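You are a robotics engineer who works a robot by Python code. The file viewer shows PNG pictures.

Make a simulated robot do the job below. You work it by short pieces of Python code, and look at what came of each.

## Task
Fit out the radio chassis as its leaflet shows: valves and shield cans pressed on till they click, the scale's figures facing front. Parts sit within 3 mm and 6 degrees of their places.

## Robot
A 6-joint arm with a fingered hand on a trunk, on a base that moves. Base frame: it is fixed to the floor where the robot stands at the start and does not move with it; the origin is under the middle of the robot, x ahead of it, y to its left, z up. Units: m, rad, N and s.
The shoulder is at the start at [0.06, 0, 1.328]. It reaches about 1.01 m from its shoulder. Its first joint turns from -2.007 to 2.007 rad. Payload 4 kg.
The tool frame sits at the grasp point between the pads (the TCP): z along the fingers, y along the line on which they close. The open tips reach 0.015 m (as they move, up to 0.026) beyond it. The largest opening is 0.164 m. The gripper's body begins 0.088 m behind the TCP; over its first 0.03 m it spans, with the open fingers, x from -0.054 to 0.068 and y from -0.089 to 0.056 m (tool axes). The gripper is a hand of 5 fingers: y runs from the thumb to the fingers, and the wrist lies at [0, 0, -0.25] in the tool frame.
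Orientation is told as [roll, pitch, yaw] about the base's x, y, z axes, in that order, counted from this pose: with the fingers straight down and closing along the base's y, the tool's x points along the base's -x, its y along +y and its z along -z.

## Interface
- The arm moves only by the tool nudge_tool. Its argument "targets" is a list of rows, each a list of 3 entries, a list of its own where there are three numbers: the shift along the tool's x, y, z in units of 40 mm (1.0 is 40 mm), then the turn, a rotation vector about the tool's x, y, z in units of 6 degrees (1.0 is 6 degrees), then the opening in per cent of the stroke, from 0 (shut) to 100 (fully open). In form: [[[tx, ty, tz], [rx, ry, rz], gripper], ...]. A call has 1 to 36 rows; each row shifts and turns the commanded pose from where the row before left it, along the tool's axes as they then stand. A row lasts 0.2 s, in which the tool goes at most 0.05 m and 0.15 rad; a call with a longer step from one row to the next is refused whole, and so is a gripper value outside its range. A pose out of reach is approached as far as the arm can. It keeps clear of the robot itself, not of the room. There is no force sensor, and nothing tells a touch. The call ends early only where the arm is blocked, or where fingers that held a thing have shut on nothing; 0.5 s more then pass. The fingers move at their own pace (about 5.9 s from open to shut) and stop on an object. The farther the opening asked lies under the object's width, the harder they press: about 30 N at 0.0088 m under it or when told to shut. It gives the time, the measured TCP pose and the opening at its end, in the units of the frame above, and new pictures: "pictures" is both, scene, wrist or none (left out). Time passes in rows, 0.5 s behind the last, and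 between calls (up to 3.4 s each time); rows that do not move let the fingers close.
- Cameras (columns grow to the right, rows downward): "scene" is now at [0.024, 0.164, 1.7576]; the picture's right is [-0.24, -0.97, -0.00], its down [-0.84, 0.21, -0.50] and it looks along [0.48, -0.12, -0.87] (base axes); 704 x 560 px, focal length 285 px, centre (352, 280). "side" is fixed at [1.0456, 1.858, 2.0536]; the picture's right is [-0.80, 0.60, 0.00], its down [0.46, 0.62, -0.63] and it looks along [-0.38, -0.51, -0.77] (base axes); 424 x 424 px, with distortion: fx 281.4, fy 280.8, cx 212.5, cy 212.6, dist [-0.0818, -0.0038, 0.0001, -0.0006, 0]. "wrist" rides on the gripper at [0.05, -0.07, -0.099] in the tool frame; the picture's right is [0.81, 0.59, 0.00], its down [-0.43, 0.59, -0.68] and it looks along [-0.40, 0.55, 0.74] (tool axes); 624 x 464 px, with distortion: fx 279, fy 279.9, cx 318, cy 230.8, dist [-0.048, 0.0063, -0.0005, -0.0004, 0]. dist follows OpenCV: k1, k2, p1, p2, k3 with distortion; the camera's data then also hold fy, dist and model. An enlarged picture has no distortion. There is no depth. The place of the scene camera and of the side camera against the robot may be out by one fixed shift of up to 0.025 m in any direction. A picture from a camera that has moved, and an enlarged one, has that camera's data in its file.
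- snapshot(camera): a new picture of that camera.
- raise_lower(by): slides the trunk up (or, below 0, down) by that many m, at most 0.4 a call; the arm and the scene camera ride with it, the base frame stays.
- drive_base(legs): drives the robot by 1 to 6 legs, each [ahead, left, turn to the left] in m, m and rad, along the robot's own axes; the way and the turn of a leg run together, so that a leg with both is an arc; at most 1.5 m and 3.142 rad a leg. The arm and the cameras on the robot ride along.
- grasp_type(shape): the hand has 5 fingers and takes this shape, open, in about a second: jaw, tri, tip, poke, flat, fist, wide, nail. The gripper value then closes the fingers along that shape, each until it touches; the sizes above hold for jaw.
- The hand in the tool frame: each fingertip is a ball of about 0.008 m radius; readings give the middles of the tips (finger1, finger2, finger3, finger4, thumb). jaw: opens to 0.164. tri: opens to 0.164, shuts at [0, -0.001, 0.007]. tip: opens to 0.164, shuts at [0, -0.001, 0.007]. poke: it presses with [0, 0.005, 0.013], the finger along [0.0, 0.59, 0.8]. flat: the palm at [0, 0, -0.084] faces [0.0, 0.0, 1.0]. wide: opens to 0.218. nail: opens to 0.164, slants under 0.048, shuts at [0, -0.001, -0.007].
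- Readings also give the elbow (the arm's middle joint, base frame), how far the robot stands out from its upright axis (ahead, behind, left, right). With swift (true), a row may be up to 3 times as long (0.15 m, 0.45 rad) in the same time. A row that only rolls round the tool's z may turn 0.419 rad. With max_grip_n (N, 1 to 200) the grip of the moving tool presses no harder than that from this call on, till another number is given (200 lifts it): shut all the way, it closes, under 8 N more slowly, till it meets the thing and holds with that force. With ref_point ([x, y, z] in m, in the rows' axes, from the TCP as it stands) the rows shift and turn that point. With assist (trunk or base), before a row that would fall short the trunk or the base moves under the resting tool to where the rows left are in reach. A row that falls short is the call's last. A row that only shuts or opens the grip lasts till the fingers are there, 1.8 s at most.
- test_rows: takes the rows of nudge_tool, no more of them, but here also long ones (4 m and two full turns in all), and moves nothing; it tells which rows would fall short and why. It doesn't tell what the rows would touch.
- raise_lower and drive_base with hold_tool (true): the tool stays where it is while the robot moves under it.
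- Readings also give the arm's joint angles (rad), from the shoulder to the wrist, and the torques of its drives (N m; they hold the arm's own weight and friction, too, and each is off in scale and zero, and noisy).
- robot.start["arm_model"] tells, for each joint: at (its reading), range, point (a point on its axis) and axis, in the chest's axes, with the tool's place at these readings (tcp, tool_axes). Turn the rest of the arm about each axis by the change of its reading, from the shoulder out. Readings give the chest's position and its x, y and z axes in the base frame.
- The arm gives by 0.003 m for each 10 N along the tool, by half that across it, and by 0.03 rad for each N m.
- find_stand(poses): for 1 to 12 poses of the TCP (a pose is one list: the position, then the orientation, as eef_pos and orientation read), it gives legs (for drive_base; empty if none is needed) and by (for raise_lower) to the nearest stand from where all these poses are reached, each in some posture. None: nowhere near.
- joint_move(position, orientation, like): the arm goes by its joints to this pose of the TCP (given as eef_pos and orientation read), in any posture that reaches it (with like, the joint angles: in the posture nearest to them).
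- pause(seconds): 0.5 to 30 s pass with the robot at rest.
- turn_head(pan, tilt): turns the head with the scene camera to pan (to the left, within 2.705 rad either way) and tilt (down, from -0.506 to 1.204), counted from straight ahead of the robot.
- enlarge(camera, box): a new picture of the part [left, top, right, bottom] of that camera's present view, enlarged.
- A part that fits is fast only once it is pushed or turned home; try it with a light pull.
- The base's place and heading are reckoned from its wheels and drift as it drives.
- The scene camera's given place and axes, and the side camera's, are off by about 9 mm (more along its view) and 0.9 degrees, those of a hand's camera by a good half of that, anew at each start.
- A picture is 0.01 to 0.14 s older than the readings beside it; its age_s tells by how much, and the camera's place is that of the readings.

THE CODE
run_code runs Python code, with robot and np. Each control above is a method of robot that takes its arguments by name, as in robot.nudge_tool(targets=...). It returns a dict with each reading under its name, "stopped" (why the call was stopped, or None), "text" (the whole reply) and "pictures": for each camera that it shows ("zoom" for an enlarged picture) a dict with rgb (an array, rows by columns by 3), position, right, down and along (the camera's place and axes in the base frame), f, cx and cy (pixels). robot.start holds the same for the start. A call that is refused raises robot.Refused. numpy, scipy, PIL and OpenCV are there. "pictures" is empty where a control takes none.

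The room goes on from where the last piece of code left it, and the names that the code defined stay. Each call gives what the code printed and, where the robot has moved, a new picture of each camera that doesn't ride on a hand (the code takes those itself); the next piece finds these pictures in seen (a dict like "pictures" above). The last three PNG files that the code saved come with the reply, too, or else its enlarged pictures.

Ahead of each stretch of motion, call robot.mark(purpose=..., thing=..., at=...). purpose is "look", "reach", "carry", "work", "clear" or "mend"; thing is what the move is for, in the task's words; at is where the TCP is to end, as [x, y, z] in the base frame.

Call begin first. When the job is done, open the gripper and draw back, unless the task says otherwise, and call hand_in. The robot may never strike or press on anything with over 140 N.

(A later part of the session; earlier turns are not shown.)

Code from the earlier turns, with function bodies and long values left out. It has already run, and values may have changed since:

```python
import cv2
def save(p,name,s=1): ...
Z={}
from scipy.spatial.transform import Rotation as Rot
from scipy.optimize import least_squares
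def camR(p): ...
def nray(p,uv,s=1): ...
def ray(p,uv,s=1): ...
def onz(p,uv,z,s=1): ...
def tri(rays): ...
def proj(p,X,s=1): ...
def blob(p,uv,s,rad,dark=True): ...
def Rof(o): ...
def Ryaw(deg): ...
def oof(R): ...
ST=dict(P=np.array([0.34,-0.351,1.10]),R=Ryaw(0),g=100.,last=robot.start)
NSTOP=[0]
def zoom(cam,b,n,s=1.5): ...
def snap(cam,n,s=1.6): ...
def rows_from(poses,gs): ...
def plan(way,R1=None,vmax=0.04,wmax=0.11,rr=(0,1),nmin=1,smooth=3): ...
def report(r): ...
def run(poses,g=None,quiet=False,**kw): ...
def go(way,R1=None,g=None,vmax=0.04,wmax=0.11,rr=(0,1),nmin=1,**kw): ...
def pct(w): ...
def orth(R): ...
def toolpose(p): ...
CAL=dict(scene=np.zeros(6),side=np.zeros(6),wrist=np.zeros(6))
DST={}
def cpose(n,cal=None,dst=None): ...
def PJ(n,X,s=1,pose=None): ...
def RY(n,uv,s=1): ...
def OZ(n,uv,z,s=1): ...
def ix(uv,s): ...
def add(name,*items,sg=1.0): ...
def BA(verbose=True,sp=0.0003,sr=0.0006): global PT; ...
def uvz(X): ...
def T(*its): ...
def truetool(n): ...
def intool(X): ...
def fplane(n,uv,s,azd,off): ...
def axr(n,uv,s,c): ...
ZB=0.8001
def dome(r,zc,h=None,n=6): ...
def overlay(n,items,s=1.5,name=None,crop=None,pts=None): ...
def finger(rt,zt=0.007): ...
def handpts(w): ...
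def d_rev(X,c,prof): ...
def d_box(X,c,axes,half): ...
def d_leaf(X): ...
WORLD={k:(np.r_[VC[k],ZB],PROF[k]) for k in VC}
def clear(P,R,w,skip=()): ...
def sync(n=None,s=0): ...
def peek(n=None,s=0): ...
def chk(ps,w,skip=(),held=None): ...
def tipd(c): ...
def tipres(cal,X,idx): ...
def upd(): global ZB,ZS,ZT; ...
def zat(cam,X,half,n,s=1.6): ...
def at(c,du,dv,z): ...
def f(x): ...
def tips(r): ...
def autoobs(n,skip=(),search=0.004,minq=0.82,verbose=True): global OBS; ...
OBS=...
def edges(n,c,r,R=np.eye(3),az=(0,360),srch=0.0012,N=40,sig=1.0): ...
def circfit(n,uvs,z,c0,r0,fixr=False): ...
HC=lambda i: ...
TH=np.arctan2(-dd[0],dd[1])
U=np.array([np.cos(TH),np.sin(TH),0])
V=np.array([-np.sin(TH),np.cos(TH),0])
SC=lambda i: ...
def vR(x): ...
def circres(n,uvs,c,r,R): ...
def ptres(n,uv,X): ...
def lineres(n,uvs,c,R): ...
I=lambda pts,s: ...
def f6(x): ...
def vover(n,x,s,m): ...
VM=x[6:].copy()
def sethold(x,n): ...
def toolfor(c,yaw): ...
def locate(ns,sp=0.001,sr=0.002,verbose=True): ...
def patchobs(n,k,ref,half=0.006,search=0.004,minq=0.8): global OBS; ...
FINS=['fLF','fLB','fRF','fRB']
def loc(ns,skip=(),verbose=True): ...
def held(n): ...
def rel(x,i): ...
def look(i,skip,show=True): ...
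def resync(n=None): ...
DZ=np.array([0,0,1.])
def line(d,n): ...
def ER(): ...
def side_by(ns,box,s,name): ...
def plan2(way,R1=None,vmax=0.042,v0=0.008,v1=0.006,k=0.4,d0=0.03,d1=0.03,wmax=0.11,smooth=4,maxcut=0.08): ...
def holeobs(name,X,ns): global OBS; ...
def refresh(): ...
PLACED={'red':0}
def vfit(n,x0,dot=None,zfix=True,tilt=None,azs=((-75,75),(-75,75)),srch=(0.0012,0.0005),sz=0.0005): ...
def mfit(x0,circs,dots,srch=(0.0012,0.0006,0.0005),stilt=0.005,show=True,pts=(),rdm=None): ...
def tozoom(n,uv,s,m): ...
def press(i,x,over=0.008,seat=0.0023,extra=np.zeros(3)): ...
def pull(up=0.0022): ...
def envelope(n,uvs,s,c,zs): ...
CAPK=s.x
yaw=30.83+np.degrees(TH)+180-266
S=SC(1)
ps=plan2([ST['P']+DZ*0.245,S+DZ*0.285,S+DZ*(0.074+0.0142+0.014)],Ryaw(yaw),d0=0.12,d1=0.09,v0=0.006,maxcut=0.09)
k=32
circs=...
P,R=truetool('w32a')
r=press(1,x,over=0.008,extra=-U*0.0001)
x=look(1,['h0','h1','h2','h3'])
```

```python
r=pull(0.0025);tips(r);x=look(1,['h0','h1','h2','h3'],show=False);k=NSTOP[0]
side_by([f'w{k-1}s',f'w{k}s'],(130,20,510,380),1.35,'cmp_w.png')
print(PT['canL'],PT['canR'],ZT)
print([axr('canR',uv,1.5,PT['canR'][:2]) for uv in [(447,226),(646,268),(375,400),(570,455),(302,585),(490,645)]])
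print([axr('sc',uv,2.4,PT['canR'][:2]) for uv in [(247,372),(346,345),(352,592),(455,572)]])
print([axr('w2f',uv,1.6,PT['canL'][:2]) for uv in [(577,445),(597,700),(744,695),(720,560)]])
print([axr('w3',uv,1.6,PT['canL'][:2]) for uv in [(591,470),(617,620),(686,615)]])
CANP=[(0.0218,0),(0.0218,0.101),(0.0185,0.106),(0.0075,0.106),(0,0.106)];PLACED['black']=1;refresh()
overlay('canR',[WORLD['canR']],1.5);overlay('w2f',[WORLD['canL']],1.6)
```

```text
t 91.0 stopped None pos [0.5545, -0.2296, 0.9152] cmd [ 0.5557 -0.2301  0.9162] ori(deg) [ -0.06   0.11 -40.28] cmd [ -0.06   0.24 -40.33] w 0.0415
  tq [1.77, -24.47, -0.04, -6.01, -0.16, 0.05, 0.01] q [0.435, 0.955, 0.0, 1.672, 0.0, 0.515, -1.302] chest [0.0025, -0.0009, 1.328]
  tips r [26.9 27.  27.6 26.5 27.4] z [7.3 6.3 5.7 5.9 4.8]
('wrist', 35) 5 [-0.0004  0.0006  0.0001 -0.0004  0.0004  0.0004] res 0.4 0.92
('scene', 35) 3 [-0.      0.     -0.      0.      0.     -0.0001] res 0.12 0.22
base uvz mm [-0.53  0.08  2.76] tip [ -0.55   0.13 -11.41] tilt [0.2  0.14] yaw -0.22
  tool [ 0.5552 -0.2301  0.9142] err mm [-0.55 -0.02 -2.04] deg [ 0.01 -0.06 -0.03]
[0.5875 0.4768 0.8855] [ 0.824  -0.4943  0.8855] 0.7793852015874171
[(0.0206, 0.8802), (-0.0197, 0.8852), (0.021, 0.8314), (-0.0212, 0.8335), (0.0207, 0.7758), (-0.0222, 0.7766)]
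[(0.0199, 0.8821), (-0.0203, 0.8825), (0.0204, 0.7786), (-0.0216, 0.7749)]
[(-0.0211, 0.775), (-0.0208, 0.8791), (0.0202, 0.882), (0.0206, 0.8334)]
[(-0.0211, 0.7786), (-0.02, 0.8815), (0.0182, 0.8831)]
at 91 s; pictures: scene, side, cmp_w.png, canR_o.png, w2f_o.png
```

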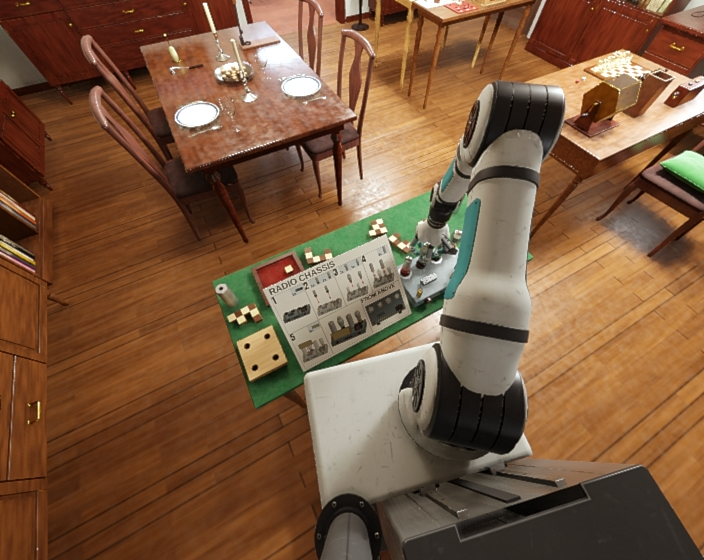

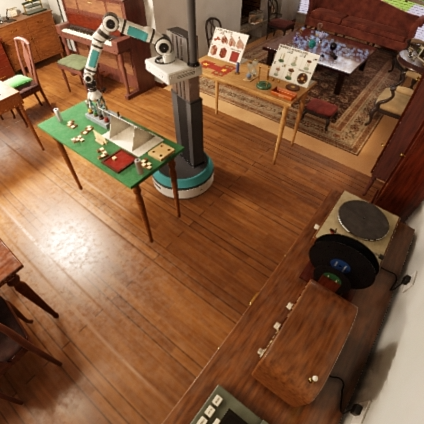

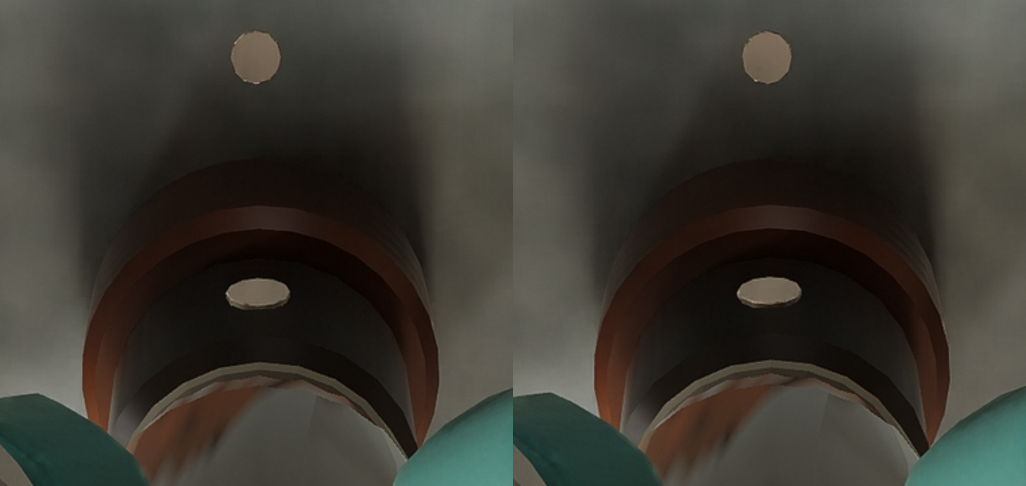

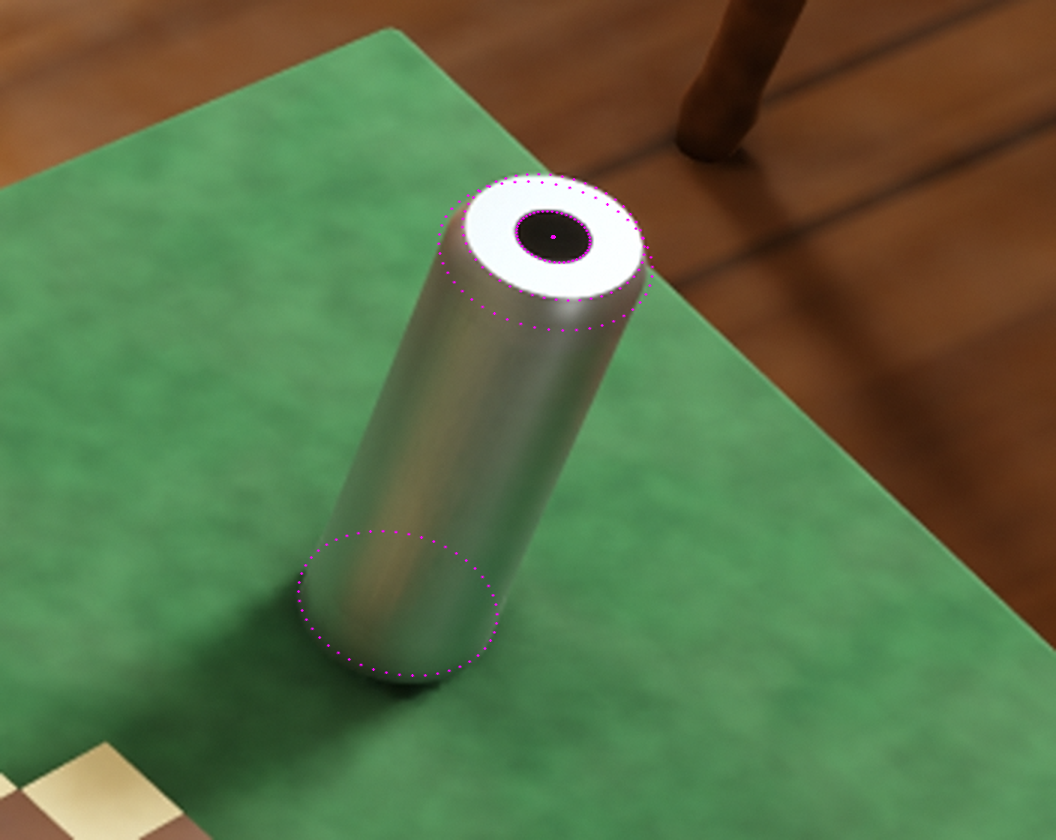

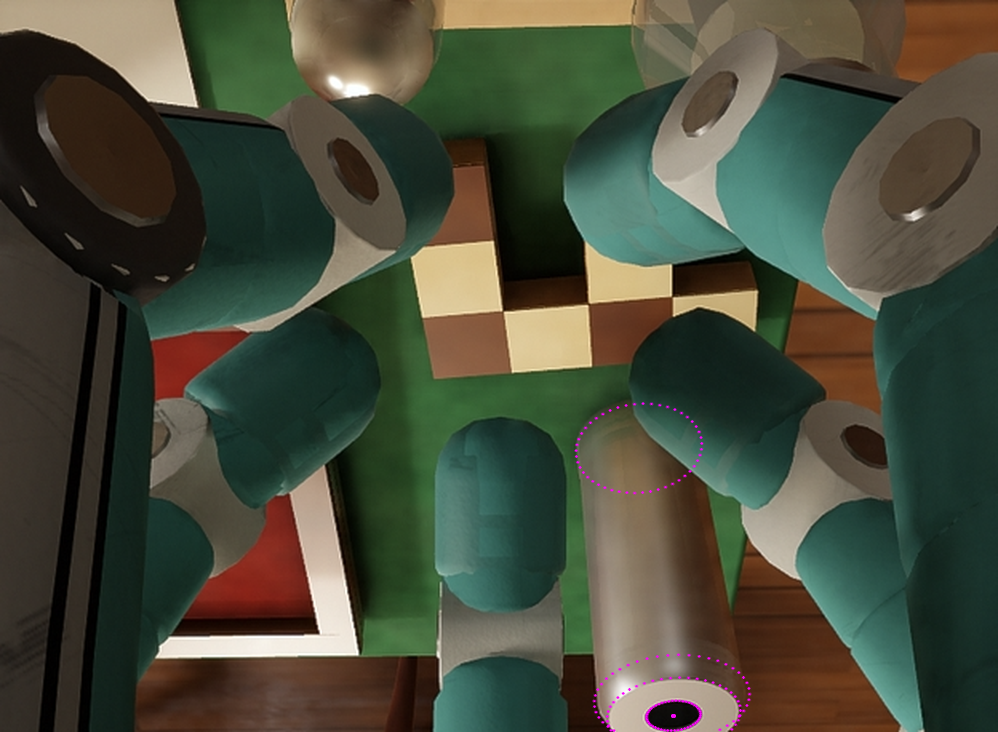

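```python
CH=0.108;CANP=[(0.021,0),(0.021,CH-0.005),(0.0185,CH),(0.0075,CH),(0,CH)]
def upd():
    global ZB,ZT,ZS,ZC
    ZB=np.mean([PT[k][2] for k in('blkBR','blkFL','blkFR')]);ZT=PT['canL'][2]-CH;ZS=PT['h00'][2];ZC=PT['d0'][2]-0.0003
upd();refresh();print(ZC,ZS)
for y in range(-96,12,3):
    print(y,clear(np.r_[SC(0)[:2],ZC+CH-0.005],Ryaw(y),0.049,['red']),'|',clear(np.r_[SC(2)[:2],ZC+CH-0.005],Ryaw(y),0.049,['green']))
for k in('canL','canR'):
    for z in(0.88,0.93):
        Pq=np.r_[PT[k][:2],z];print(k,z,robot.test_rows(targets=rows_from([(ST['P']+DZ*0.17,ST['R']),(np.r_[Pq[:2],1.08],Ryaw(-40)),(Pq,Ryaw(-40))],[30]*3))['text'][:400])
```

```text
0.8223678958337134 0.8370781643953304
-96 {'leaf': (0.1, 'f1.1'), 'black': (15.0, 'f3.1')} | {'leaf': (127.6, 'f1.0'), 'yellow': (13.4, 'f3.2'), 'black': (-5.0, 'f1.1')}
-93 {'leaf': (1.2, 'f1.1')} | {'leaf': (128.0, 'f1.0'), 'black': (-5.3, 'f1.1')}
-90 {'leaf': (2.6, 'f1.1')} | {'leaf': (128.6, 'f1.0'), 'yellow': (13.6, 'f4.2'), 'black': (-5.0, 'f1.1')}
-87 {'leaf': (4.1, 'f1.1'), 'black': (12.5, 'f4.1')} | {'leaf': (129.3, 'f1.0'), 'yellow': (11.6, 'f4.2'), 'black': (-4.3, 'f1.1')}
-84 {'leaf': (5.8, 'f1.1'), 'black': (10.0, 'f4.1')} | {'leaf': (130.3, 'f1.0'), 'yellow': (9.4, 'f4.1'), 'black': (-3.1, 'f1.1')}
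-81 {'leaf': (7.5, 'f1.2'), 'black': (7.4, 'f4.1')} | {'leaf': (131.4, 'f1.0'), 'yellow': (7.3, 'f4.1'), 'black': (-1.6, 'f1.1')}
-78 {'leaf': (9.1, 'f1.2'), 'black': (4.9, 'f4.1')} | {'leaf': (132.7, 'f1.0'), 'yellow': (5.3, 'f4.1'), 'black': (0.3, 'f1.1')}
-75 {'leaf': (10.3, 'f2.0'), 'black': (2.6, 'f4.1')} | {'leaf': (134.2, 'f1.0'), 'yellow': (3.5, 'f4.1'), 'black': (2.4, 'f1.1')}
-72 {'leaf': (7.6, 'f2.0'), 'black': (0.4, 'f4.1')} | {'leaf': (135.9, 'f1.0'), 'yellow': (1.8, 'f4.1'), 'black': (4.7, 'f1.1')}
-69 {'leaf': (5.2, 'f2.0'), 'black': (-1.4, 'f4.1')} | {'leaf': (137.7, 'f1.0'), 'yellow': (0.4, 'f4.1'), 'black': (7.2, 'f1.1')}
-66 {'leaf': (2.8, 'f2.0'), 'black': (-3.0, 'f4.1')} | {'leaf': (139.6, 'f1.0'), 'yellow': (-0.7, 'f4.1'), 'black': (9.8, 'f1.1')}
-63 {'leaf': (0.7, 'f2.0'), 'black': (-4.2, 'f4.1')} | {'leaf': (140.6, 'f2.0'), 'yellow': (-1.5, 'f4.1'), 'black': (12.3, 'f1.1')}
-60 {'leaf': (-1.2, 'f2.0'), 'black': (-5.0, 'f4.1')} | {'leaf': (138.5, 'f2.0'), 'yellow': (-2.0, 'f4.1'), 'black': (14.9, 'f1.1')}
-57 {'leaf': (-2.4, 'f2.0'), 'black': (-5.3, 'f4.1')} | {'leaf': (136.6, 'f2.0'), 'yellow': (-2.1, 'f4.1')}
-54 {'leaf': (-2.9, 'f2.1'), 'black': (-5.0, 'f4.1')} | {'leaf': (134.9, 'f2.0'), 'yellow': (-2.0, 'f4.1')}
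-51 {'leaf': (-3.1, 'f2.1'), 'black': (-4.3, 'f4.1')} | {'leaf': (133.3, 'f2.0'), 'yellow': (-1.5, 'f4.1'), 'black': (12.6, 'f2.1')}
-48 {'leaf': (-3.2, 'f2.1'), 'black': (-3.1, 'f4.1')} | {'leaf': (131.9, 'f2.0'), 'yellow': (-0.8, 'f4.1'), 'black': (10.0, 'f2.1')}
-45 {'leaf': (-3.2, 'f2.1'), 'black': (-1.5, 'f4.1')} | {'leaf': (130.7, 'f2.0'), 'yellow': (0.3, 'f4.1'), 'black': (7.5, 'f2.1')}
-42 {'leaf': (-3.2, 'f2.1'), 'black': (0.3, 'f4.1')} | {'leaf': (129.7, 'f2.0'), 'yellow': (1.7, 'f4.1'), 'black': (5.0, 'f2.1')}
-39 {'leaf': (-2.9, 'f2.1'), 'black': (2.5, 'f4.1')} | {'leaf': (128.8, 'f2.0'), 'yellow': (3.3, 'f4.1'), 'black': (2.6, 'f2.1')}
-36 {'leaf': (-2.5, 'f2.1'), 'black': (4.8, 'f4.1')} | {'leaf': (128.2, 'f2.0'), 'yellow': (5.2, 'f4.1'), 'black': (0.5, 'f2.1')}
-33 {'leaf': (-1.9, 'f2.1'), 'black': (7.3, 'f4.1')} | {'leaf': (127.7, 'f2.0'), 'yellow': (7.1, 'f4.1'), 'black': (-1.4, 'f2.1')}
-30 {'leaf': (-1.4, 'f2.1'), 'black': (9.8, 'f4.1')} | {'leaf': (127.5, 'f2.0'), 'yellow': (9.2, 'f4.1'), 'black': (-3.0, 'f2.1')}
-27 {'leaf': (-0.6, 'f2.1'), 'black': (12.4, 'f4.1')} | {'leaf': (127.5, 'f2.0'), 'yellow': (11.4, 'f4.2'), 'black': (-4.2, 'f2.1')}
-24 {'leaf': (0.1, 'f2.1'), 'black': (15.0, 'f4.1')} | {'leaf': (127.6, 'f2.0'), 'yellow': (13.4, 'f4.2'), 'black': (-5.0, 'f2.1')}
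-21 {'leaf': (1.2, 'f2.1')} | {'leaf': (128.0, 'f2.0'), 'black': (-5.3, 'f2.1')}
-18 {'leaf': (2.6, 'f2.1'), 'black': (14.1, 'th.1')} | {'leaf': (128.6, 'f2.0'), 'yellow': (12.8, 'th.1'), 'black': (-5.0, 'f2.1')}
-15 {'leaf': (4.1, 'f2.1'), 'black': (11.5, 'th.1')} | {'leaf': (129.3, 'f2.0'), 'yellow': (10.6, 'th.1'), 'black': (-4.3, 'f2.1')}
-12 {'leaf': (5.8, 'f2.1'), 'black': (9.0, 'th.1')} | {'leaf': (130.3, 'f2.0'), 'yellow': (8.4, 'th.1'), 'black': (-3.1, 'f2.1')}
-9 {'leaf': (7.5, 'f2.2'), 'black': (6.4, 'th.1')} | {'leaf': (131.4, 'f2.0'), 'yellow': (6.3, 'th.1'), 'black': (-1.6, 'f2.1')}
-6 {'leaf': (9.1, 'f2.2'), 'black': (3.9, 'th.1')} | {'leaf': (132.7, 'f2.0'), 'yellow': (4.3, 'th.1'), 'black': (0.3, 'f2.1')}
-3 {'leaf': (10.3, 'f3.0'), 'black': (1.6, 'th.1')} | {'leaf': (134.2, 'f2.0'), 'yellow': (2.5, 'th.1'), 'black': (2.4, 'f2.1')}
0 {'leaf': (7.6, 'f3.0'), 'black': (-0.6, 'th.1')} | {'leaf': (135.9, 'f2.0'), 'yellow': (0.8, 'th.1'), 'black': (4.7, 'f2.1')}
3 {'leaf': (5.2, 'f3.0'), 'black': (-2.4, 'th.1')} | {'leaf': (137.7, 'f2.0'), 'yellow': (-0.6, 'th.1'), 'black': (7.2, 'f2.1')}
6 {'leaf': (2.8, 'f3.0'), 'black': (-4.0, 'th.1')} | {'leaf': (139.6, 'f2.0'), 'yellow': (-1.7, 'th.1'), 'black': (9.8, 'f2.1')}
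9 {'leaf': (0.7, 'f3.0'), 'black': (-5.2, 'th.1')} | {'leaf': (140.6, 'f3.0'), 'yellow': (-2.5, 'th.1'), 'black': (12.3, 'f2.1')}
canL 0.88 every row is in reach
fingertips at the last pose, as now bent (base frame): [[0.562, 0.488, 0.873], [0.589, 0.504, 0.874], [0.614, 0.484, 0.875], [0.602, 0.454, 0.875], [0.57, 0.457, 0.874]]
canL 0.93 every row is in reach
fingertips at the last pose, as now bent (base frame): [[0.562, 0.488, 0.923], [0.589, 0.504, 0.924], [0.614, 0.485, 0.925], [0.602, 0.454, 0.925], [0.57, 0.457, 0.924]]
canR 0.88 would fall short: row 2, 3 (row 2: joint 5 at its end (1 is at the shoulder); short by 0.15 m and 0.0 rad; no clear posture reaches the last pose from here; it does with the base 0.3 m ahead and 0.0 to the left; with assist the robot looks for a place from which the rows are in reach)
fingertips at the last pose, as now bent (base frame): [[0.798, -0.484, 0.875], [0.825, -0.467, 0.876], [0.85, -0.
canR 0.93 would fall short: row 2, 3 (row 2: joint 5 at its end (1 is at the shoulder); short by 0.15 m and 0.0 rad; no clear posture reaches the last pose from here; it does with the base 0.3 m ahead and 0.0 to the left; with assist the robot looks for a place from which the rows are in reach)
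fingertips at the last pose, as now bent (base frame): [[0.798, -0.484, 0.925], [0.825, -0.467, 0.926], [0.85, -0.
at 91 s; pictures: scene, side
```

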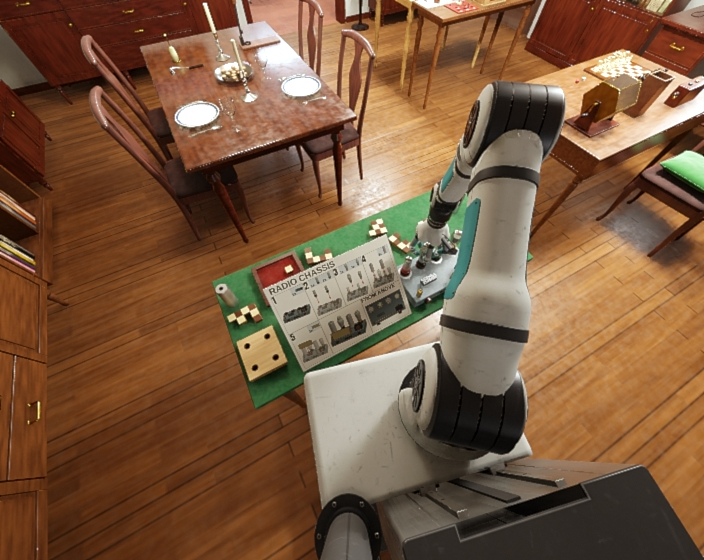

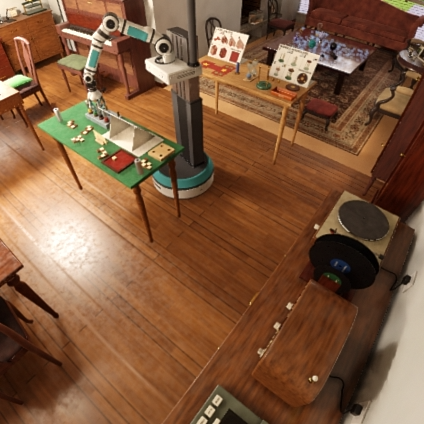

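```python
robot.mark(purpose='clear',thing='black valve',at=(ST['P']+DZ*0.06).tolist())
r=run([(ST['P'],ST['R'])],pct(0.054));tips(r)
G=np.r_[PT['canL'][:2],ZT]
ps=plan2([ST['P']+DZ*0.16,G+[0,0,0.29],G+[0,0,CH+0.035]],Ryaw(-52),d0=0.07,d1=0.06)
m=chk(ps,0.053)
if m>2 and r['grip_width']>0.05:
    robot.mark(purpose='reach',thing='left shield can',at=(G+DZ*(CH-0.006)).tolist())
    r=run(ps);tips(r);k=NSTOP[0];peek(f'w{k}',1.6);print(k)
    zoom('wrist',[195,30,445,250],f'w{k}r',0);overlay(f'w{k}r',[WORLD['canL']],1.6,pts=[PT[q] for q in('ck1','ck3','ck5','ck8')])
    zoom('wrist',[170,0,470,220],f'w{k}h',0)
    zat('side',G+DZ*0.08,18,f's{k}',0);overlay(f's{k}',[WORLD['canL']],2.4)
```

```text
t 92.2 stopped None pos [0.5548, -0.2297, 0.9183] cmd [ 0.5557 -0.2301  0.9162] ori(deg) [  0.     0.   -40.28] cmd [ -0.06   0.24 -40.33] w 0.055
  tq [0.22, -21.36, 0.34, -5.1, 0.01, -0.07, 0.04] q [0.436, 0.953, 0.0, 1.67, 0.0, 0.517, -1.302] chest [0.0023, -0.0008, 1.3284]
  tips r [36.7 35.1 33.9 34.1 34.7] z [5.4 6.2 5.8 6.7 6.2]
rows 28 {'leaf': (58.6, 'f2.0', [0.556, -0.23, 0.919]), 'red': (13.6, 'f2.2', [0.556, -0.23, 0.919]), 'green': (11.6, 'f4.2', [0.556, -0.23, 0.919]), 'black': (2.3, 'f3.2', [0.556, -0.23, 0.919])}
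every row is in reach
t 98.8 stopped None pos [0.587, 0.4758, 0.9212] cmd [0.5875 0.4768 0.9205] ori(deg) [  0.06  -0.29 -51.91] cmd [  0.   0. -52.] w 0.0545
  tq [0.25, -25.88, -0.36, -7.38, 0.1, -0.09, 0.06] q [-0.737, 1.339, 0.0, 0.834, -0.003, 0.963, 0.073] chest [0.003, 0.0034, 1.3267]
  tips r [36.7 36.  33.9 35.4 34.7] z [5.4 5.3 5.8 6.  6.8]
  true [0.5872 0.4769 0.9202] [  0.12  -0.16 -51.89] err mm [-0.4  0.  -0.3] deg [-0.05 -0.19  0.11]
37
at 99 s; pictures: scene, side, w37.png, w37r_o.png, s37_o.png
```

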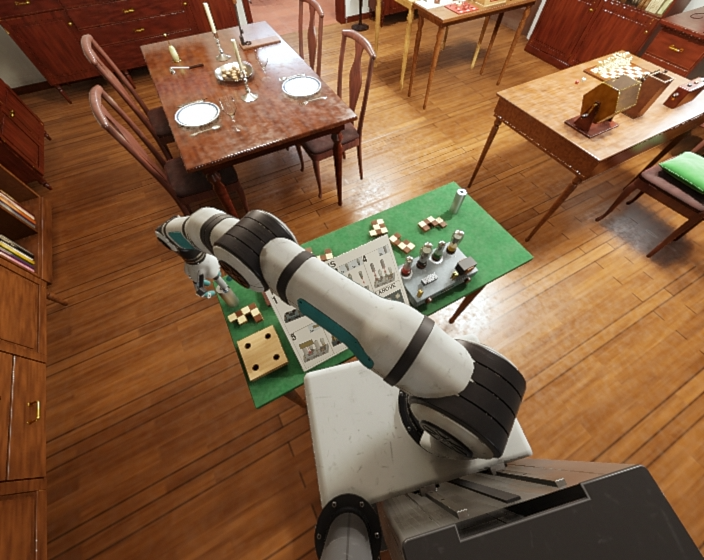

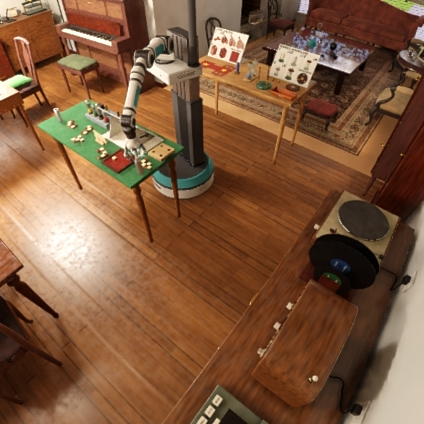

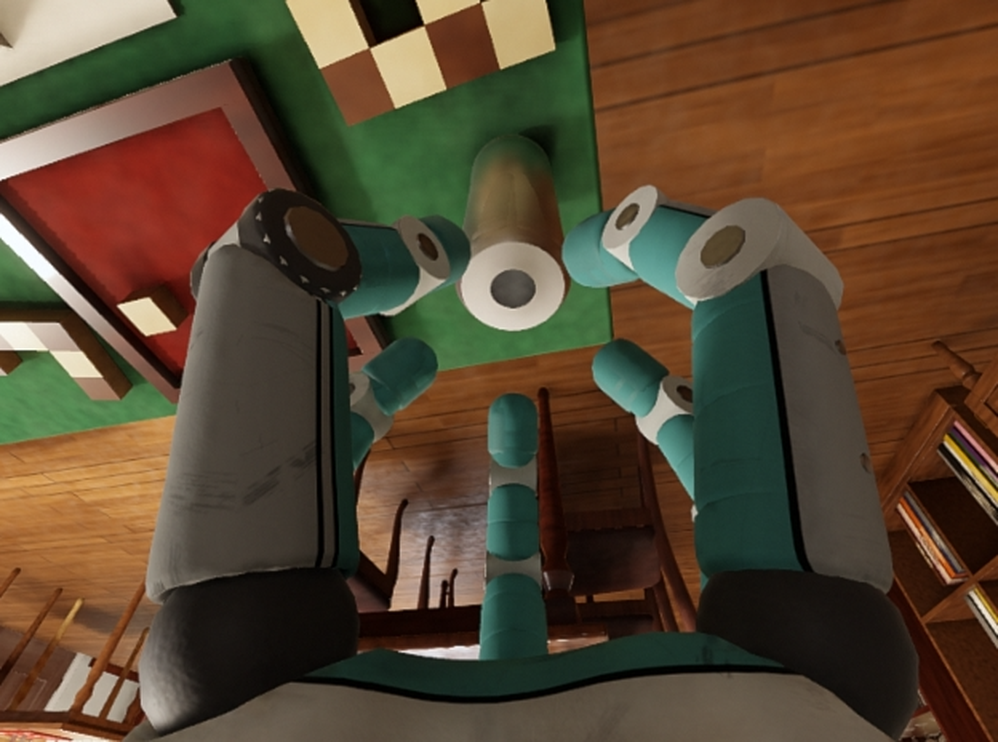

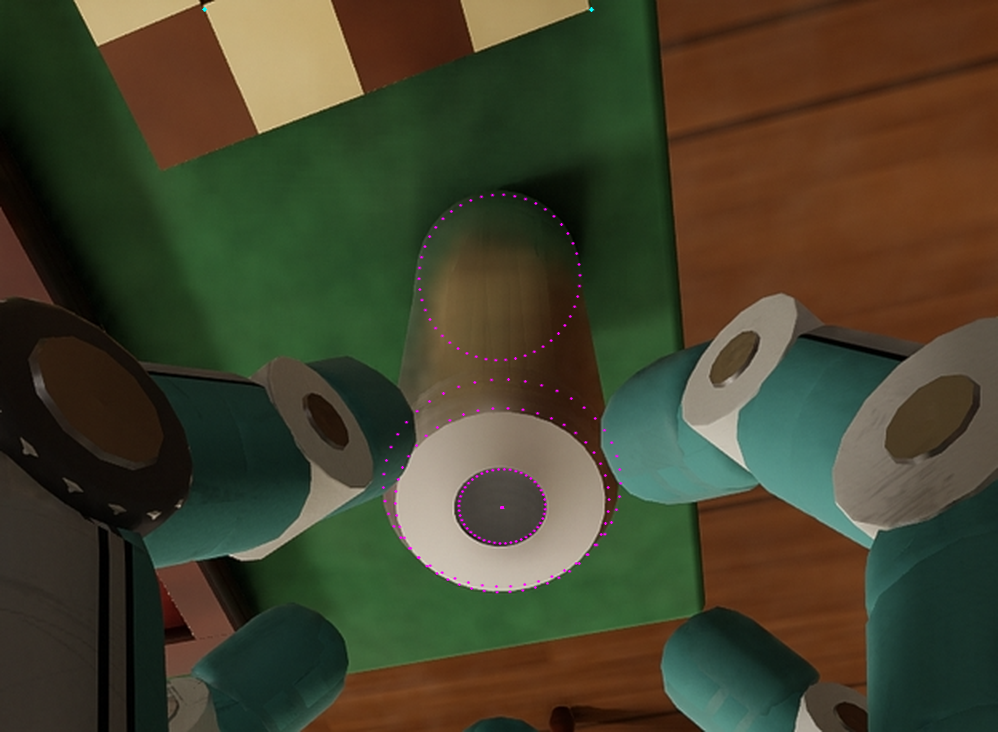

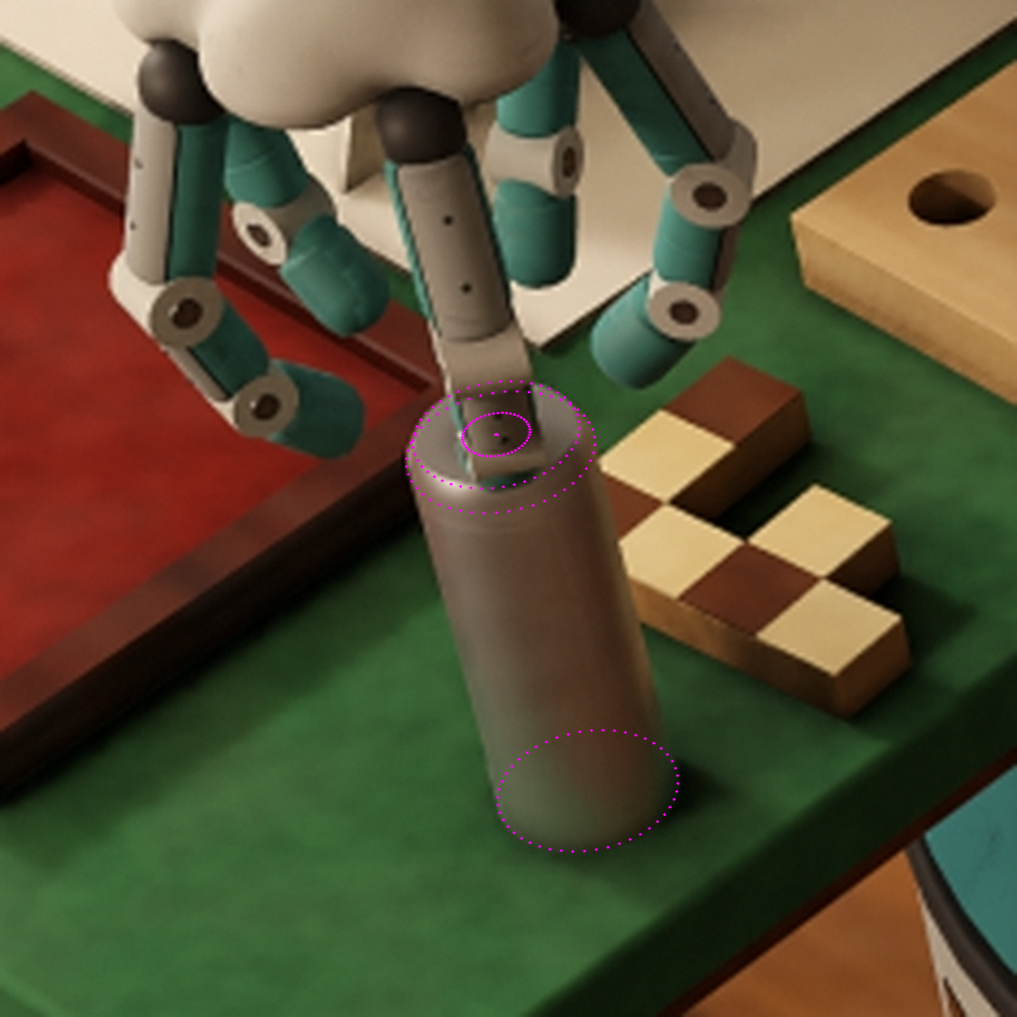

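```python
def corner(n,k,win=6,sg=0.5):
    global OBS
    g=np.asarray(Z[n]['rgb']).astype(np.float32).mean(2);q=PJ(n,PT[k]).astype(np.float32)
    if q.min()<win+3 or q[0]>g.shape[1]-win-3 or q[1]>g.shape[0]-win-3: return
    c=cv2.cornerSubPix(g,q.reshape(1,1,2).copy(),(win,win),(-1,-1),(3,40,0.01))[0,0].astype(float)
    print(n,k,(c-q).round(1));OBS=[o for o in OBS if not(o[0]==n and o[1]==k)]+[(n,k,c,sg)]
for q in('ck1','ck3','ck5','ck8'): corner('w37h',q)
def topfit(n,c,r0=0.0183,sr=(0.002,0.0006),az=(0,360)):
    c=np.array(c,float)
    for s_ in sr:
        E=edges(n,c,r0,az=az,srch=s_,sig=0.7);x_,e=circfit(n,E,c[2],c,r0);c[:2]=x_[:2];r0=x_[2]
    return c,r0,e
c,r0,e=topfit('w37r',PT['canL'],0.0078);print(c,r0,e);print(topfit('w37r',c,0.0183,(0.0006,)))
OBS.append(('w37r','canL',PJ('w37r',c),0.5))
BA(0,sp=0.0011,sr=0.002);upd();refresh();print(CAL['wrist'],PT['canL'],truetool('w37')[0],DST[('wrist',37)])
resync('w37');G=np.r_[PT['canL'][:2],ZT]
ps=plan2([G+DZ*(CH+0.02),G+DZ*(CH-0.007)],Ryaw(-52),v0=0.012,v1=0.006)
if chk(ps,0.053)>2.5:
    r=run(ps);peek('w38',0)
    zoom('wrist',[185,70,455,290],'w38r',0);zoom('wrist',[170,0,470,220],'w38h',0);overlay('w38r',[WORLD['canL']],1.6);save(Z['w38h'],'w38h.png',1.6)
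```

```text
w37h ck1 [-1.5 -1.7]
w37h ck3 [-0.8 -0.6]
w37h ck5 [-1.2 -2.3]
w37h ck8 [-1.7 -3. ]
[0.5879 0.4766 0.8855] 0.007986295235696406 0.02
(array([0.5879, 0.4766, 0.8855]), np.float64(0.01813471316868067), np.float64(0.044))
[-0.0023  0.0017 -0.0002  0.0034  0.004  -0.0051] [0.5876 0.4768 0.8856] [0.5873 0.4771 0.9198] [ 0.0002 -0.0002  0.0004 -0.0003  0.0002 -0.0007]
rows 4 {'leaf': (128.1, 'th.0', [0.587, 0.477, 0.916]), 'canL': (5.5, 'f1.2', [0.588, 0.477, 0.888])}
every row is in reach
t 100.0 stopped None pos [0.588, 0.4772, 0.8794] cmd [0.5876 0.4768 0.8786] ori(deg) [ -0.06  -0.17 -52.43] cmd [  0.   0. -52.] w 0.0545
  tq [0.28, -26.42, 0.41, -7.38, 0.05, 0.06, 0.05] q [-0.735, 1.449, 0.0, 0.733, -0.003, 0.956, 0.08] chest [0.003, 0.0035, 1.3267]
  true [0.5878 0.4758 0.8779] [ -0.05  -0.25 -52.43] err mm [ 0.2 -1.  -0.7] deg [-0.22 -0.11 -0.43]
at 100 s; pictures: scene, side, w38r_o.png, w38h.png
```

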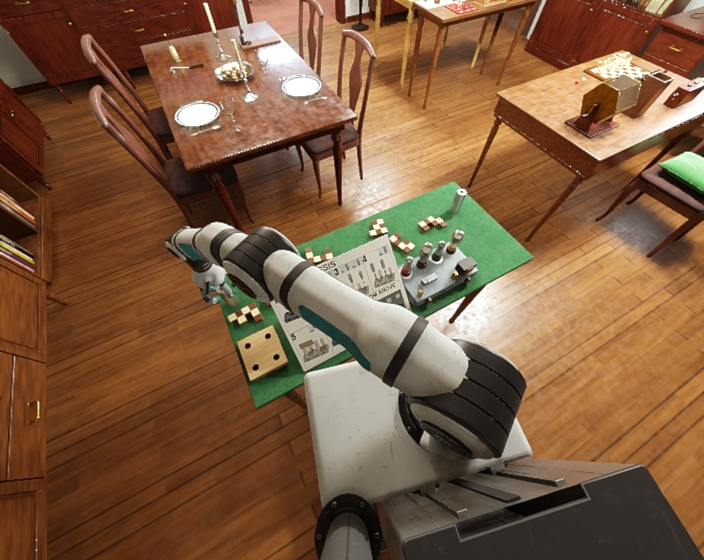

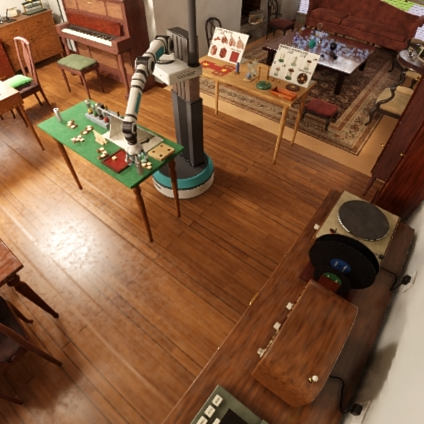

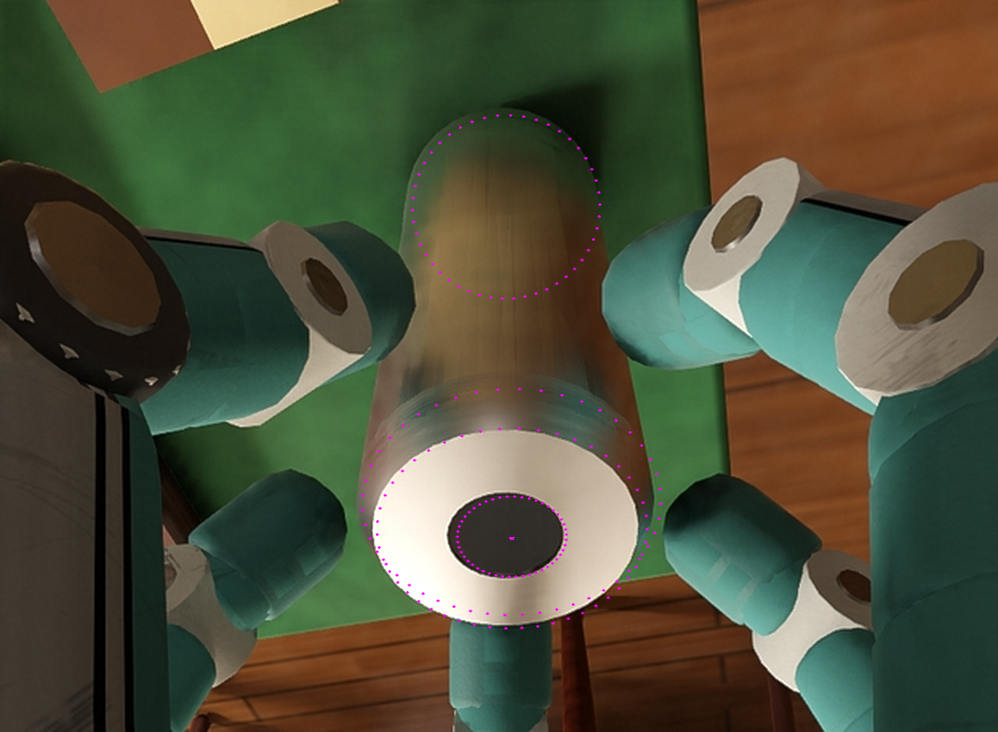

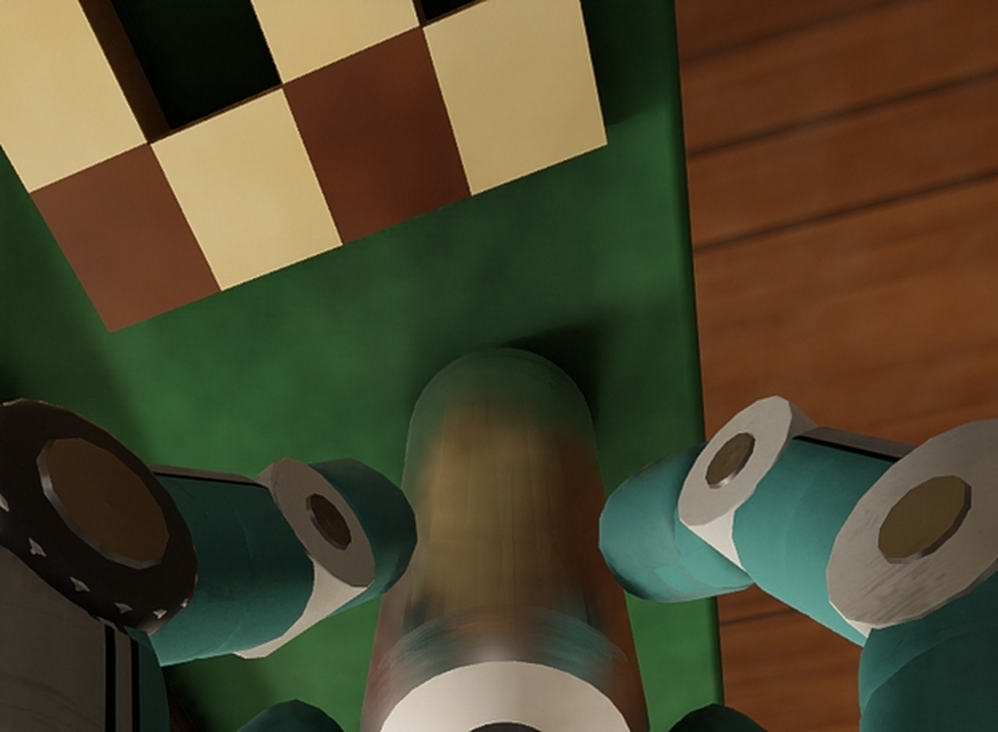

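```python
for q in('ck1','ck3','ck5','ck8'): corner('w38h',q)
c,r0,e=topfit('w38r',PT['canL'],0.008);OBS.append(('w38r','canL',PJ('w38r',c),0.5));locate(['w38r','w38h'])
P,R=truetool('w38');print(P,PT['canL']-P);resync('w38')
print(topfit('w38r',PT['canL'],0.0182,(0.0006,)))
botL=[('w38h',I([(500,348),(465,355),(437,376),(415,408),(535,352),(565,370),(587,400)],1.6)),('s37',I([(497,795),(520,836),(575,852),(635,838),(676,790)],2.4))]
botR=[('canR',I([(299,600),(320,650),(375,681),(420,683),(470,663),(495,630)],1.5)),('sc',I([(352,592),(375,606),(410,606),(442,592),(455,572)],2.4))]
def f(y): return np.concatenate([circres(n,uv,np.r_[PT['canL'][:2],y[1]],y[0],np.eye(3)) for n,uv in botL]+[circres(n,uv,np.r_[PT['canR'][:2],y[1]],y[0],np.eye(3))*0.5 for n,uv in botR])*1000
s=least_squares(f,[0.022,ZT],x_scale=0.001);print(s.x,s.fun.round(1))
print([axr('w38r',uv,1.6,PT['canL'][:2]) for uv in [(409,185),(602,190),(402,235),(609,240),(379,370),(632,372),(360,490),(653,490)]])
if np.linalg.norm((PT['canL']-P)[:2])<0.0008: r=run([(P,R)],0.,max_grip_n=20)
else: r=run([(np.r_[PT['canL'][:2],P[2]],R)]*2,[ST['g'],0.],max_grip_n=20)
tips(r);zoom('wrist',[185,70,455,290],'w39r',1.6)
```

```text
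w38h ck1 [-3.9 -2.5]
w38h ck3 [-3.5 -1.9]
w38h ck5 [-3.7 -2.5]
w38h ck8 [-3.9 -2.4]
('wrist', 38) 5 [ 0.0008  0.0001  0.0005 -0.0007  0.001  -0.0002] res 0.37 0.82
[0.5882 0.4767 0.8776] [-0.0006  0.0001  0.008 ]
(array([0.5877, 0.4768, 0.8856]), np.float64(0.018080373972995934), np.float64(0.042))
[0.0215 0.7775] [ 0.4  0.4 -0.1 -0.1  0.7  0.6  0.4 -0.6 -1.1 -0.5 -0.2 -0.5 -0.2  0.4  0.7  0.3 -0.1  0.3 -0.5 -0.7  0.3  0.3  0.3]
[(-0.0212, 0.7753), (0.0226, 0.7817), (-0.0208, 0.8006), (0.0219, 0.8056), (-0.0207, 0.8509), (0.0212, 0.8529), (-0.0204, 0.8811), (0.0208, 0.8821)]
t 101.7 stopped None pos [0.5876, 0.4767, 0.8792] cmd [0.5882 0.4767 0.8776] ori(deg) [ -0.06  -0.17 -52.43] cmd [  0.    -0.24 -52.38] w 0.0366
  tq [-0.08, -26.54, -0.11, -8.29, 0.05, -0.02, 0.12] q [-0.735, 1.447, 0.0, 0.738, -0.003, 0.953, 0.08] chest [0.003, 0.0034, 1.3267]
  tips r [27.2 27.3 25.7 24.5 24.4] z [5.7 5.4 6.1 6.3 5.9]
at 102 s; pictures: scene, side, w39r.png
```

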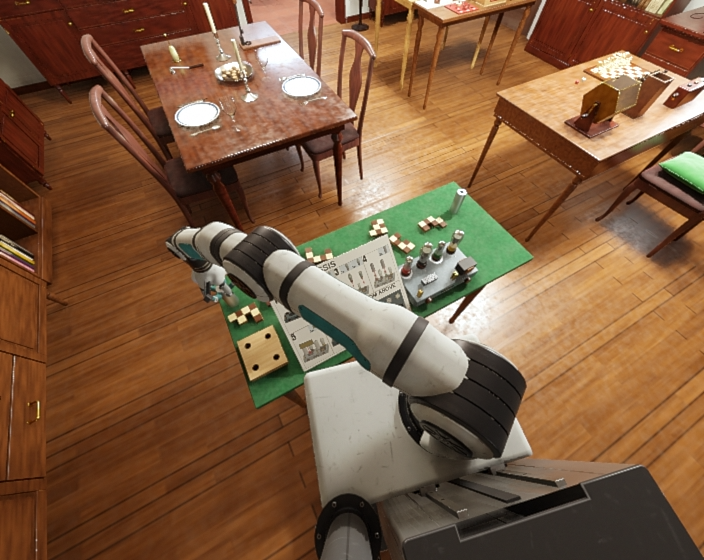

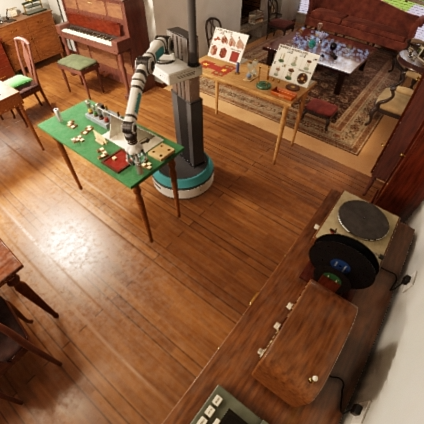

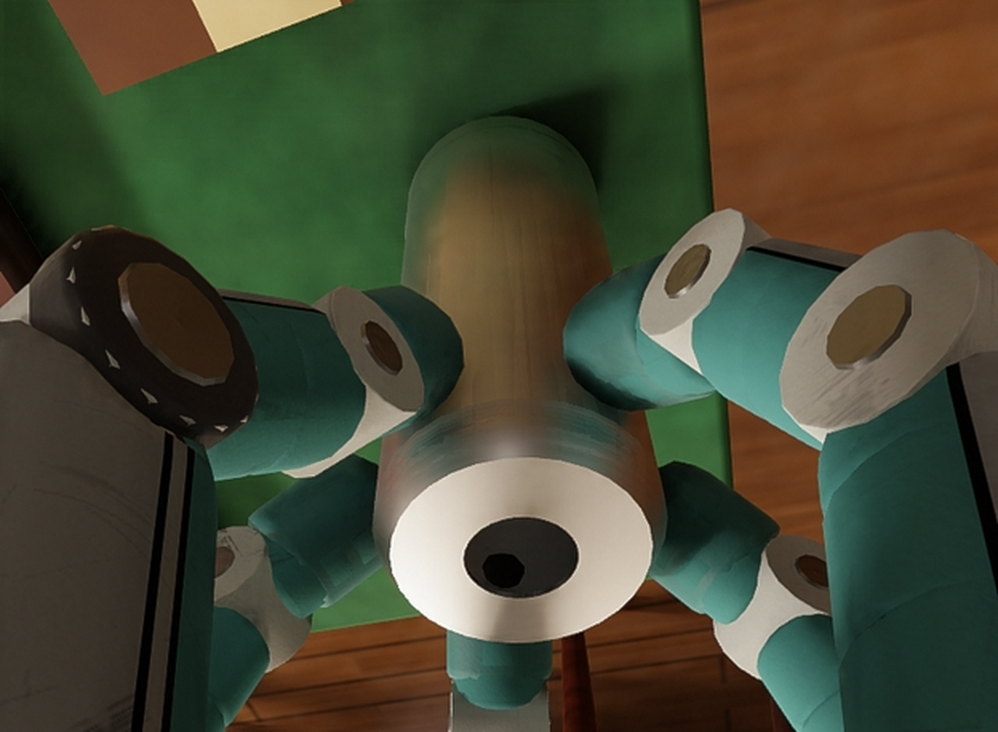

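```python
RB=0.0218;CANP=[(RB,0),(0.0207,CH-0.005),(0.0181,CH),(0.008,CH),(0,CH)]
def canfit(k,x0,extra=(),srch=(0.003,0.0012,0.0006,0.0005)):
    circs=[(f'w{k}r',0.0181,CH,(-180,170),0.5),(f'w{k}r',0.008,CH+0.0001,(-180,170),0.3),(f'w{k}r',RB,0,(-75,75),0.3)]+list(extra)
    return mfit(x0,circs,[],srch=srch,stilt=0.001)
def caninit(n,top,bot,s=1.6):
    P,R=truetool(n);t=OZ(n,top,P[2]+0.008,s);b=OZ(n,bot,P[2]+0.008-CH,s);o,_=cpose(n);e=(b-o)*[1,1,0];b=b+e/np.linalg.norm(e)*RB;a=(t-b)/np.linalg.norm(t-b)
    return np.r_[b,-a[1],a[0],TH+np.pi]
DST[('wrist',39)]=np.zeros(6)
x=canfit(39,caninit('w39r',(521,559),(500,116)));P,R=truetool('w39r')
ST['hp']=R.T@(x[:3]-P);ST['hR']=R.T@vR(x);print(ST['hp'],ST['hR'][:,2])
overlay('w39r',[(x[:3],CANP,vR(x))],1.6)
def canpose(c,yawdeg):
    R=Ryaw(yawdeg);a=R@ST['hR'][:,2];w=np.cross(a,DZ);R=Rot.from_rotvec(w/np.linalg.norm(w)*np.arcsin(np.linalg.norm(w))).as_matrix()@R
    return np.array(c)-R@ST['hp'],R
WORLD.pop('canL');S=np.r_[SC(0)[:2],ZC]
for y in(-87,-84,-81,-78,-75): print(y,clear(*canpose(S,y),0.036,['red']),clear(*canpose(S,y),0.049,['red']))
print(np.degrees(oof(canpose(S,-81)[1])))
```

```text
mfit [0.5886 0.4767 0.7788] [ -1.09   1.25 195.01] [(30, 0.01, 0.03), (30, -0.02, 0.02), (30, -0.01, 0.04)]
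[0.0004 0.0006 0.0989] [-0.0009  0.0275 -0.9996]
-87 {'leaf': (7.0, 'f1.1')} {'leaf': (3.2, 'f1.1'), 'black': (13.4, 'f4.2')}
-84 {'leaf': (8.3, 'f1.1'), 'black': (13.6, 'f4.1')} {'leaf': (5.0, 'f1.1'), 'black': (11.5, 'f4.2')}
-81 {'leaf': (9.8, 'f1.1'), 'black': (11.1, 'f4.1')} {'leaf': (6.8, 'f1.2'), 'black': (9.5, 'f4.2')}
-78 {'leaf': (11.3, 'f1.1'), 'black': (8.6, 'f4.1')} {'leaf': (8.6, 'f1.2'), 'black': (6.8, 'f4.1')}
-75 {'leaf': (12.9, 'f2.0'), 'black': (6.2, 'f4.1')} {'leaf': (10.4, 'f2.0'), 'black': (4.1, 'f4.1')}
[  1.5735  -0.0508 -81.0007]
at 102 s; pictures: w39r_o.png
```

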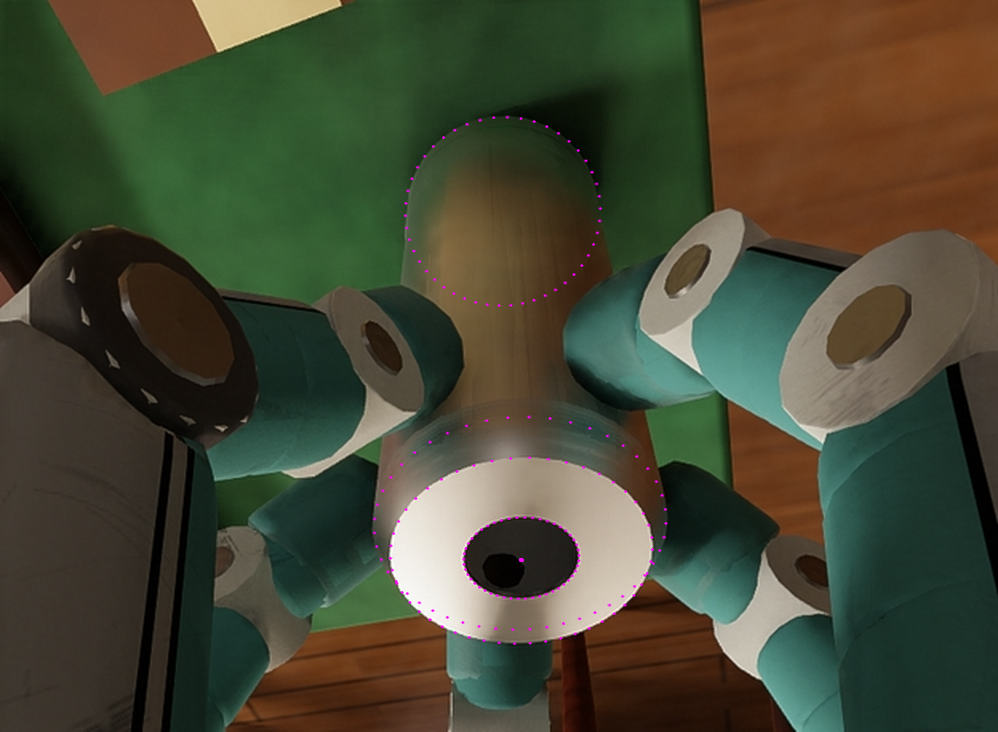

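```python
Pt,Rt=canpose(S+DZ*0.108,-79.5)
ps=plan2([ST['P']+[-0.012,-0.012,0.275],Pt+DZ*0.125-V*0.004,Pt],Rt,d0=0.05,d1=0.04,v0=0.007,maxcut=0.12)
m=chk(ps,0.037,held=(0.11,0.022))
if m>8:
    robot.mark(purpose='carry',thing='left shield can',at=canpose(S,-79.5)[0].tolist())
    r=run(ps);tips(r)
    def lookcan(i,show=True,hz=0.07):
        k=NSTOP[0];ns=[f'w{k}a',f'w{k}c',f'w{k}d',f'w{k}s'];skip=['h0','h1','h2','h3']
        for n,b in zip(ns,[[170,10,440,210],[0,0,300,225],[324,0,624,225],[255,55,382,150]]): zoom('wrist',b,n,0)
        zoom('wrist',[185,70,455,290],f'w{k}r',0)
        loc(ns,skip=skip,verbose=False)
        zat('scene',SC(i)+[0,0,hz-0.015],30,f'c{k}',0);loc([f'c{k}'],skip=skip,verbose=False)
        zat('side',SC(i)+[0,0,hz],20,f's{k}',0)
        x=canfit(k,held(ns[0]),srch=(0.0015,0.0006,0.0005));relcan(x,i)
        P,R=truetool(ns[0]);print('  tool',P,'err mm',((P-ST['P'])*1000).round(2),'deg',np.degrees(Rot.from_matrix(R@ST['R'].T).as_rotvec()).round(2),'inhand',R.T@(x[:3]-P),R.T@vR(x)[:,2])
        if show:
            for n,s in[(f'w{k}a',1.6),(f'c{k}',1.5),(f's{k}',2.4)]: overlay(n,[(x[:3],CANP,vR(x))],s,pts=[PT[q] for q in FINS+['d0','d1','d2','d3']])
        return x
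    def relcan(x,i): print('can bottom uvz mm',(uvz(x[:3]-np.r_[SC(i)[:2],ZC])*1000).round(2),'top',(uvz(x[:3]+vR(x)[:,2]*CH-np.r_[SC(i)[:2],ZC])*1000).round(2))
    x=lookcan(0)
```

```text
rows 28 {'leaf': (56.6, 'f2.1', [0.535, -0.163, 1.029]), 'held-leaf': (34.4, '', [0.55, 0.058, 1.154]), 'held-red': (-10.4, '', [0.535, -0.163, 1.029]), 'held-black': (28.2, '', [0.535, -0.163, 1.029])}
every row is in reach
at 102 s; pictures: scene, side
```

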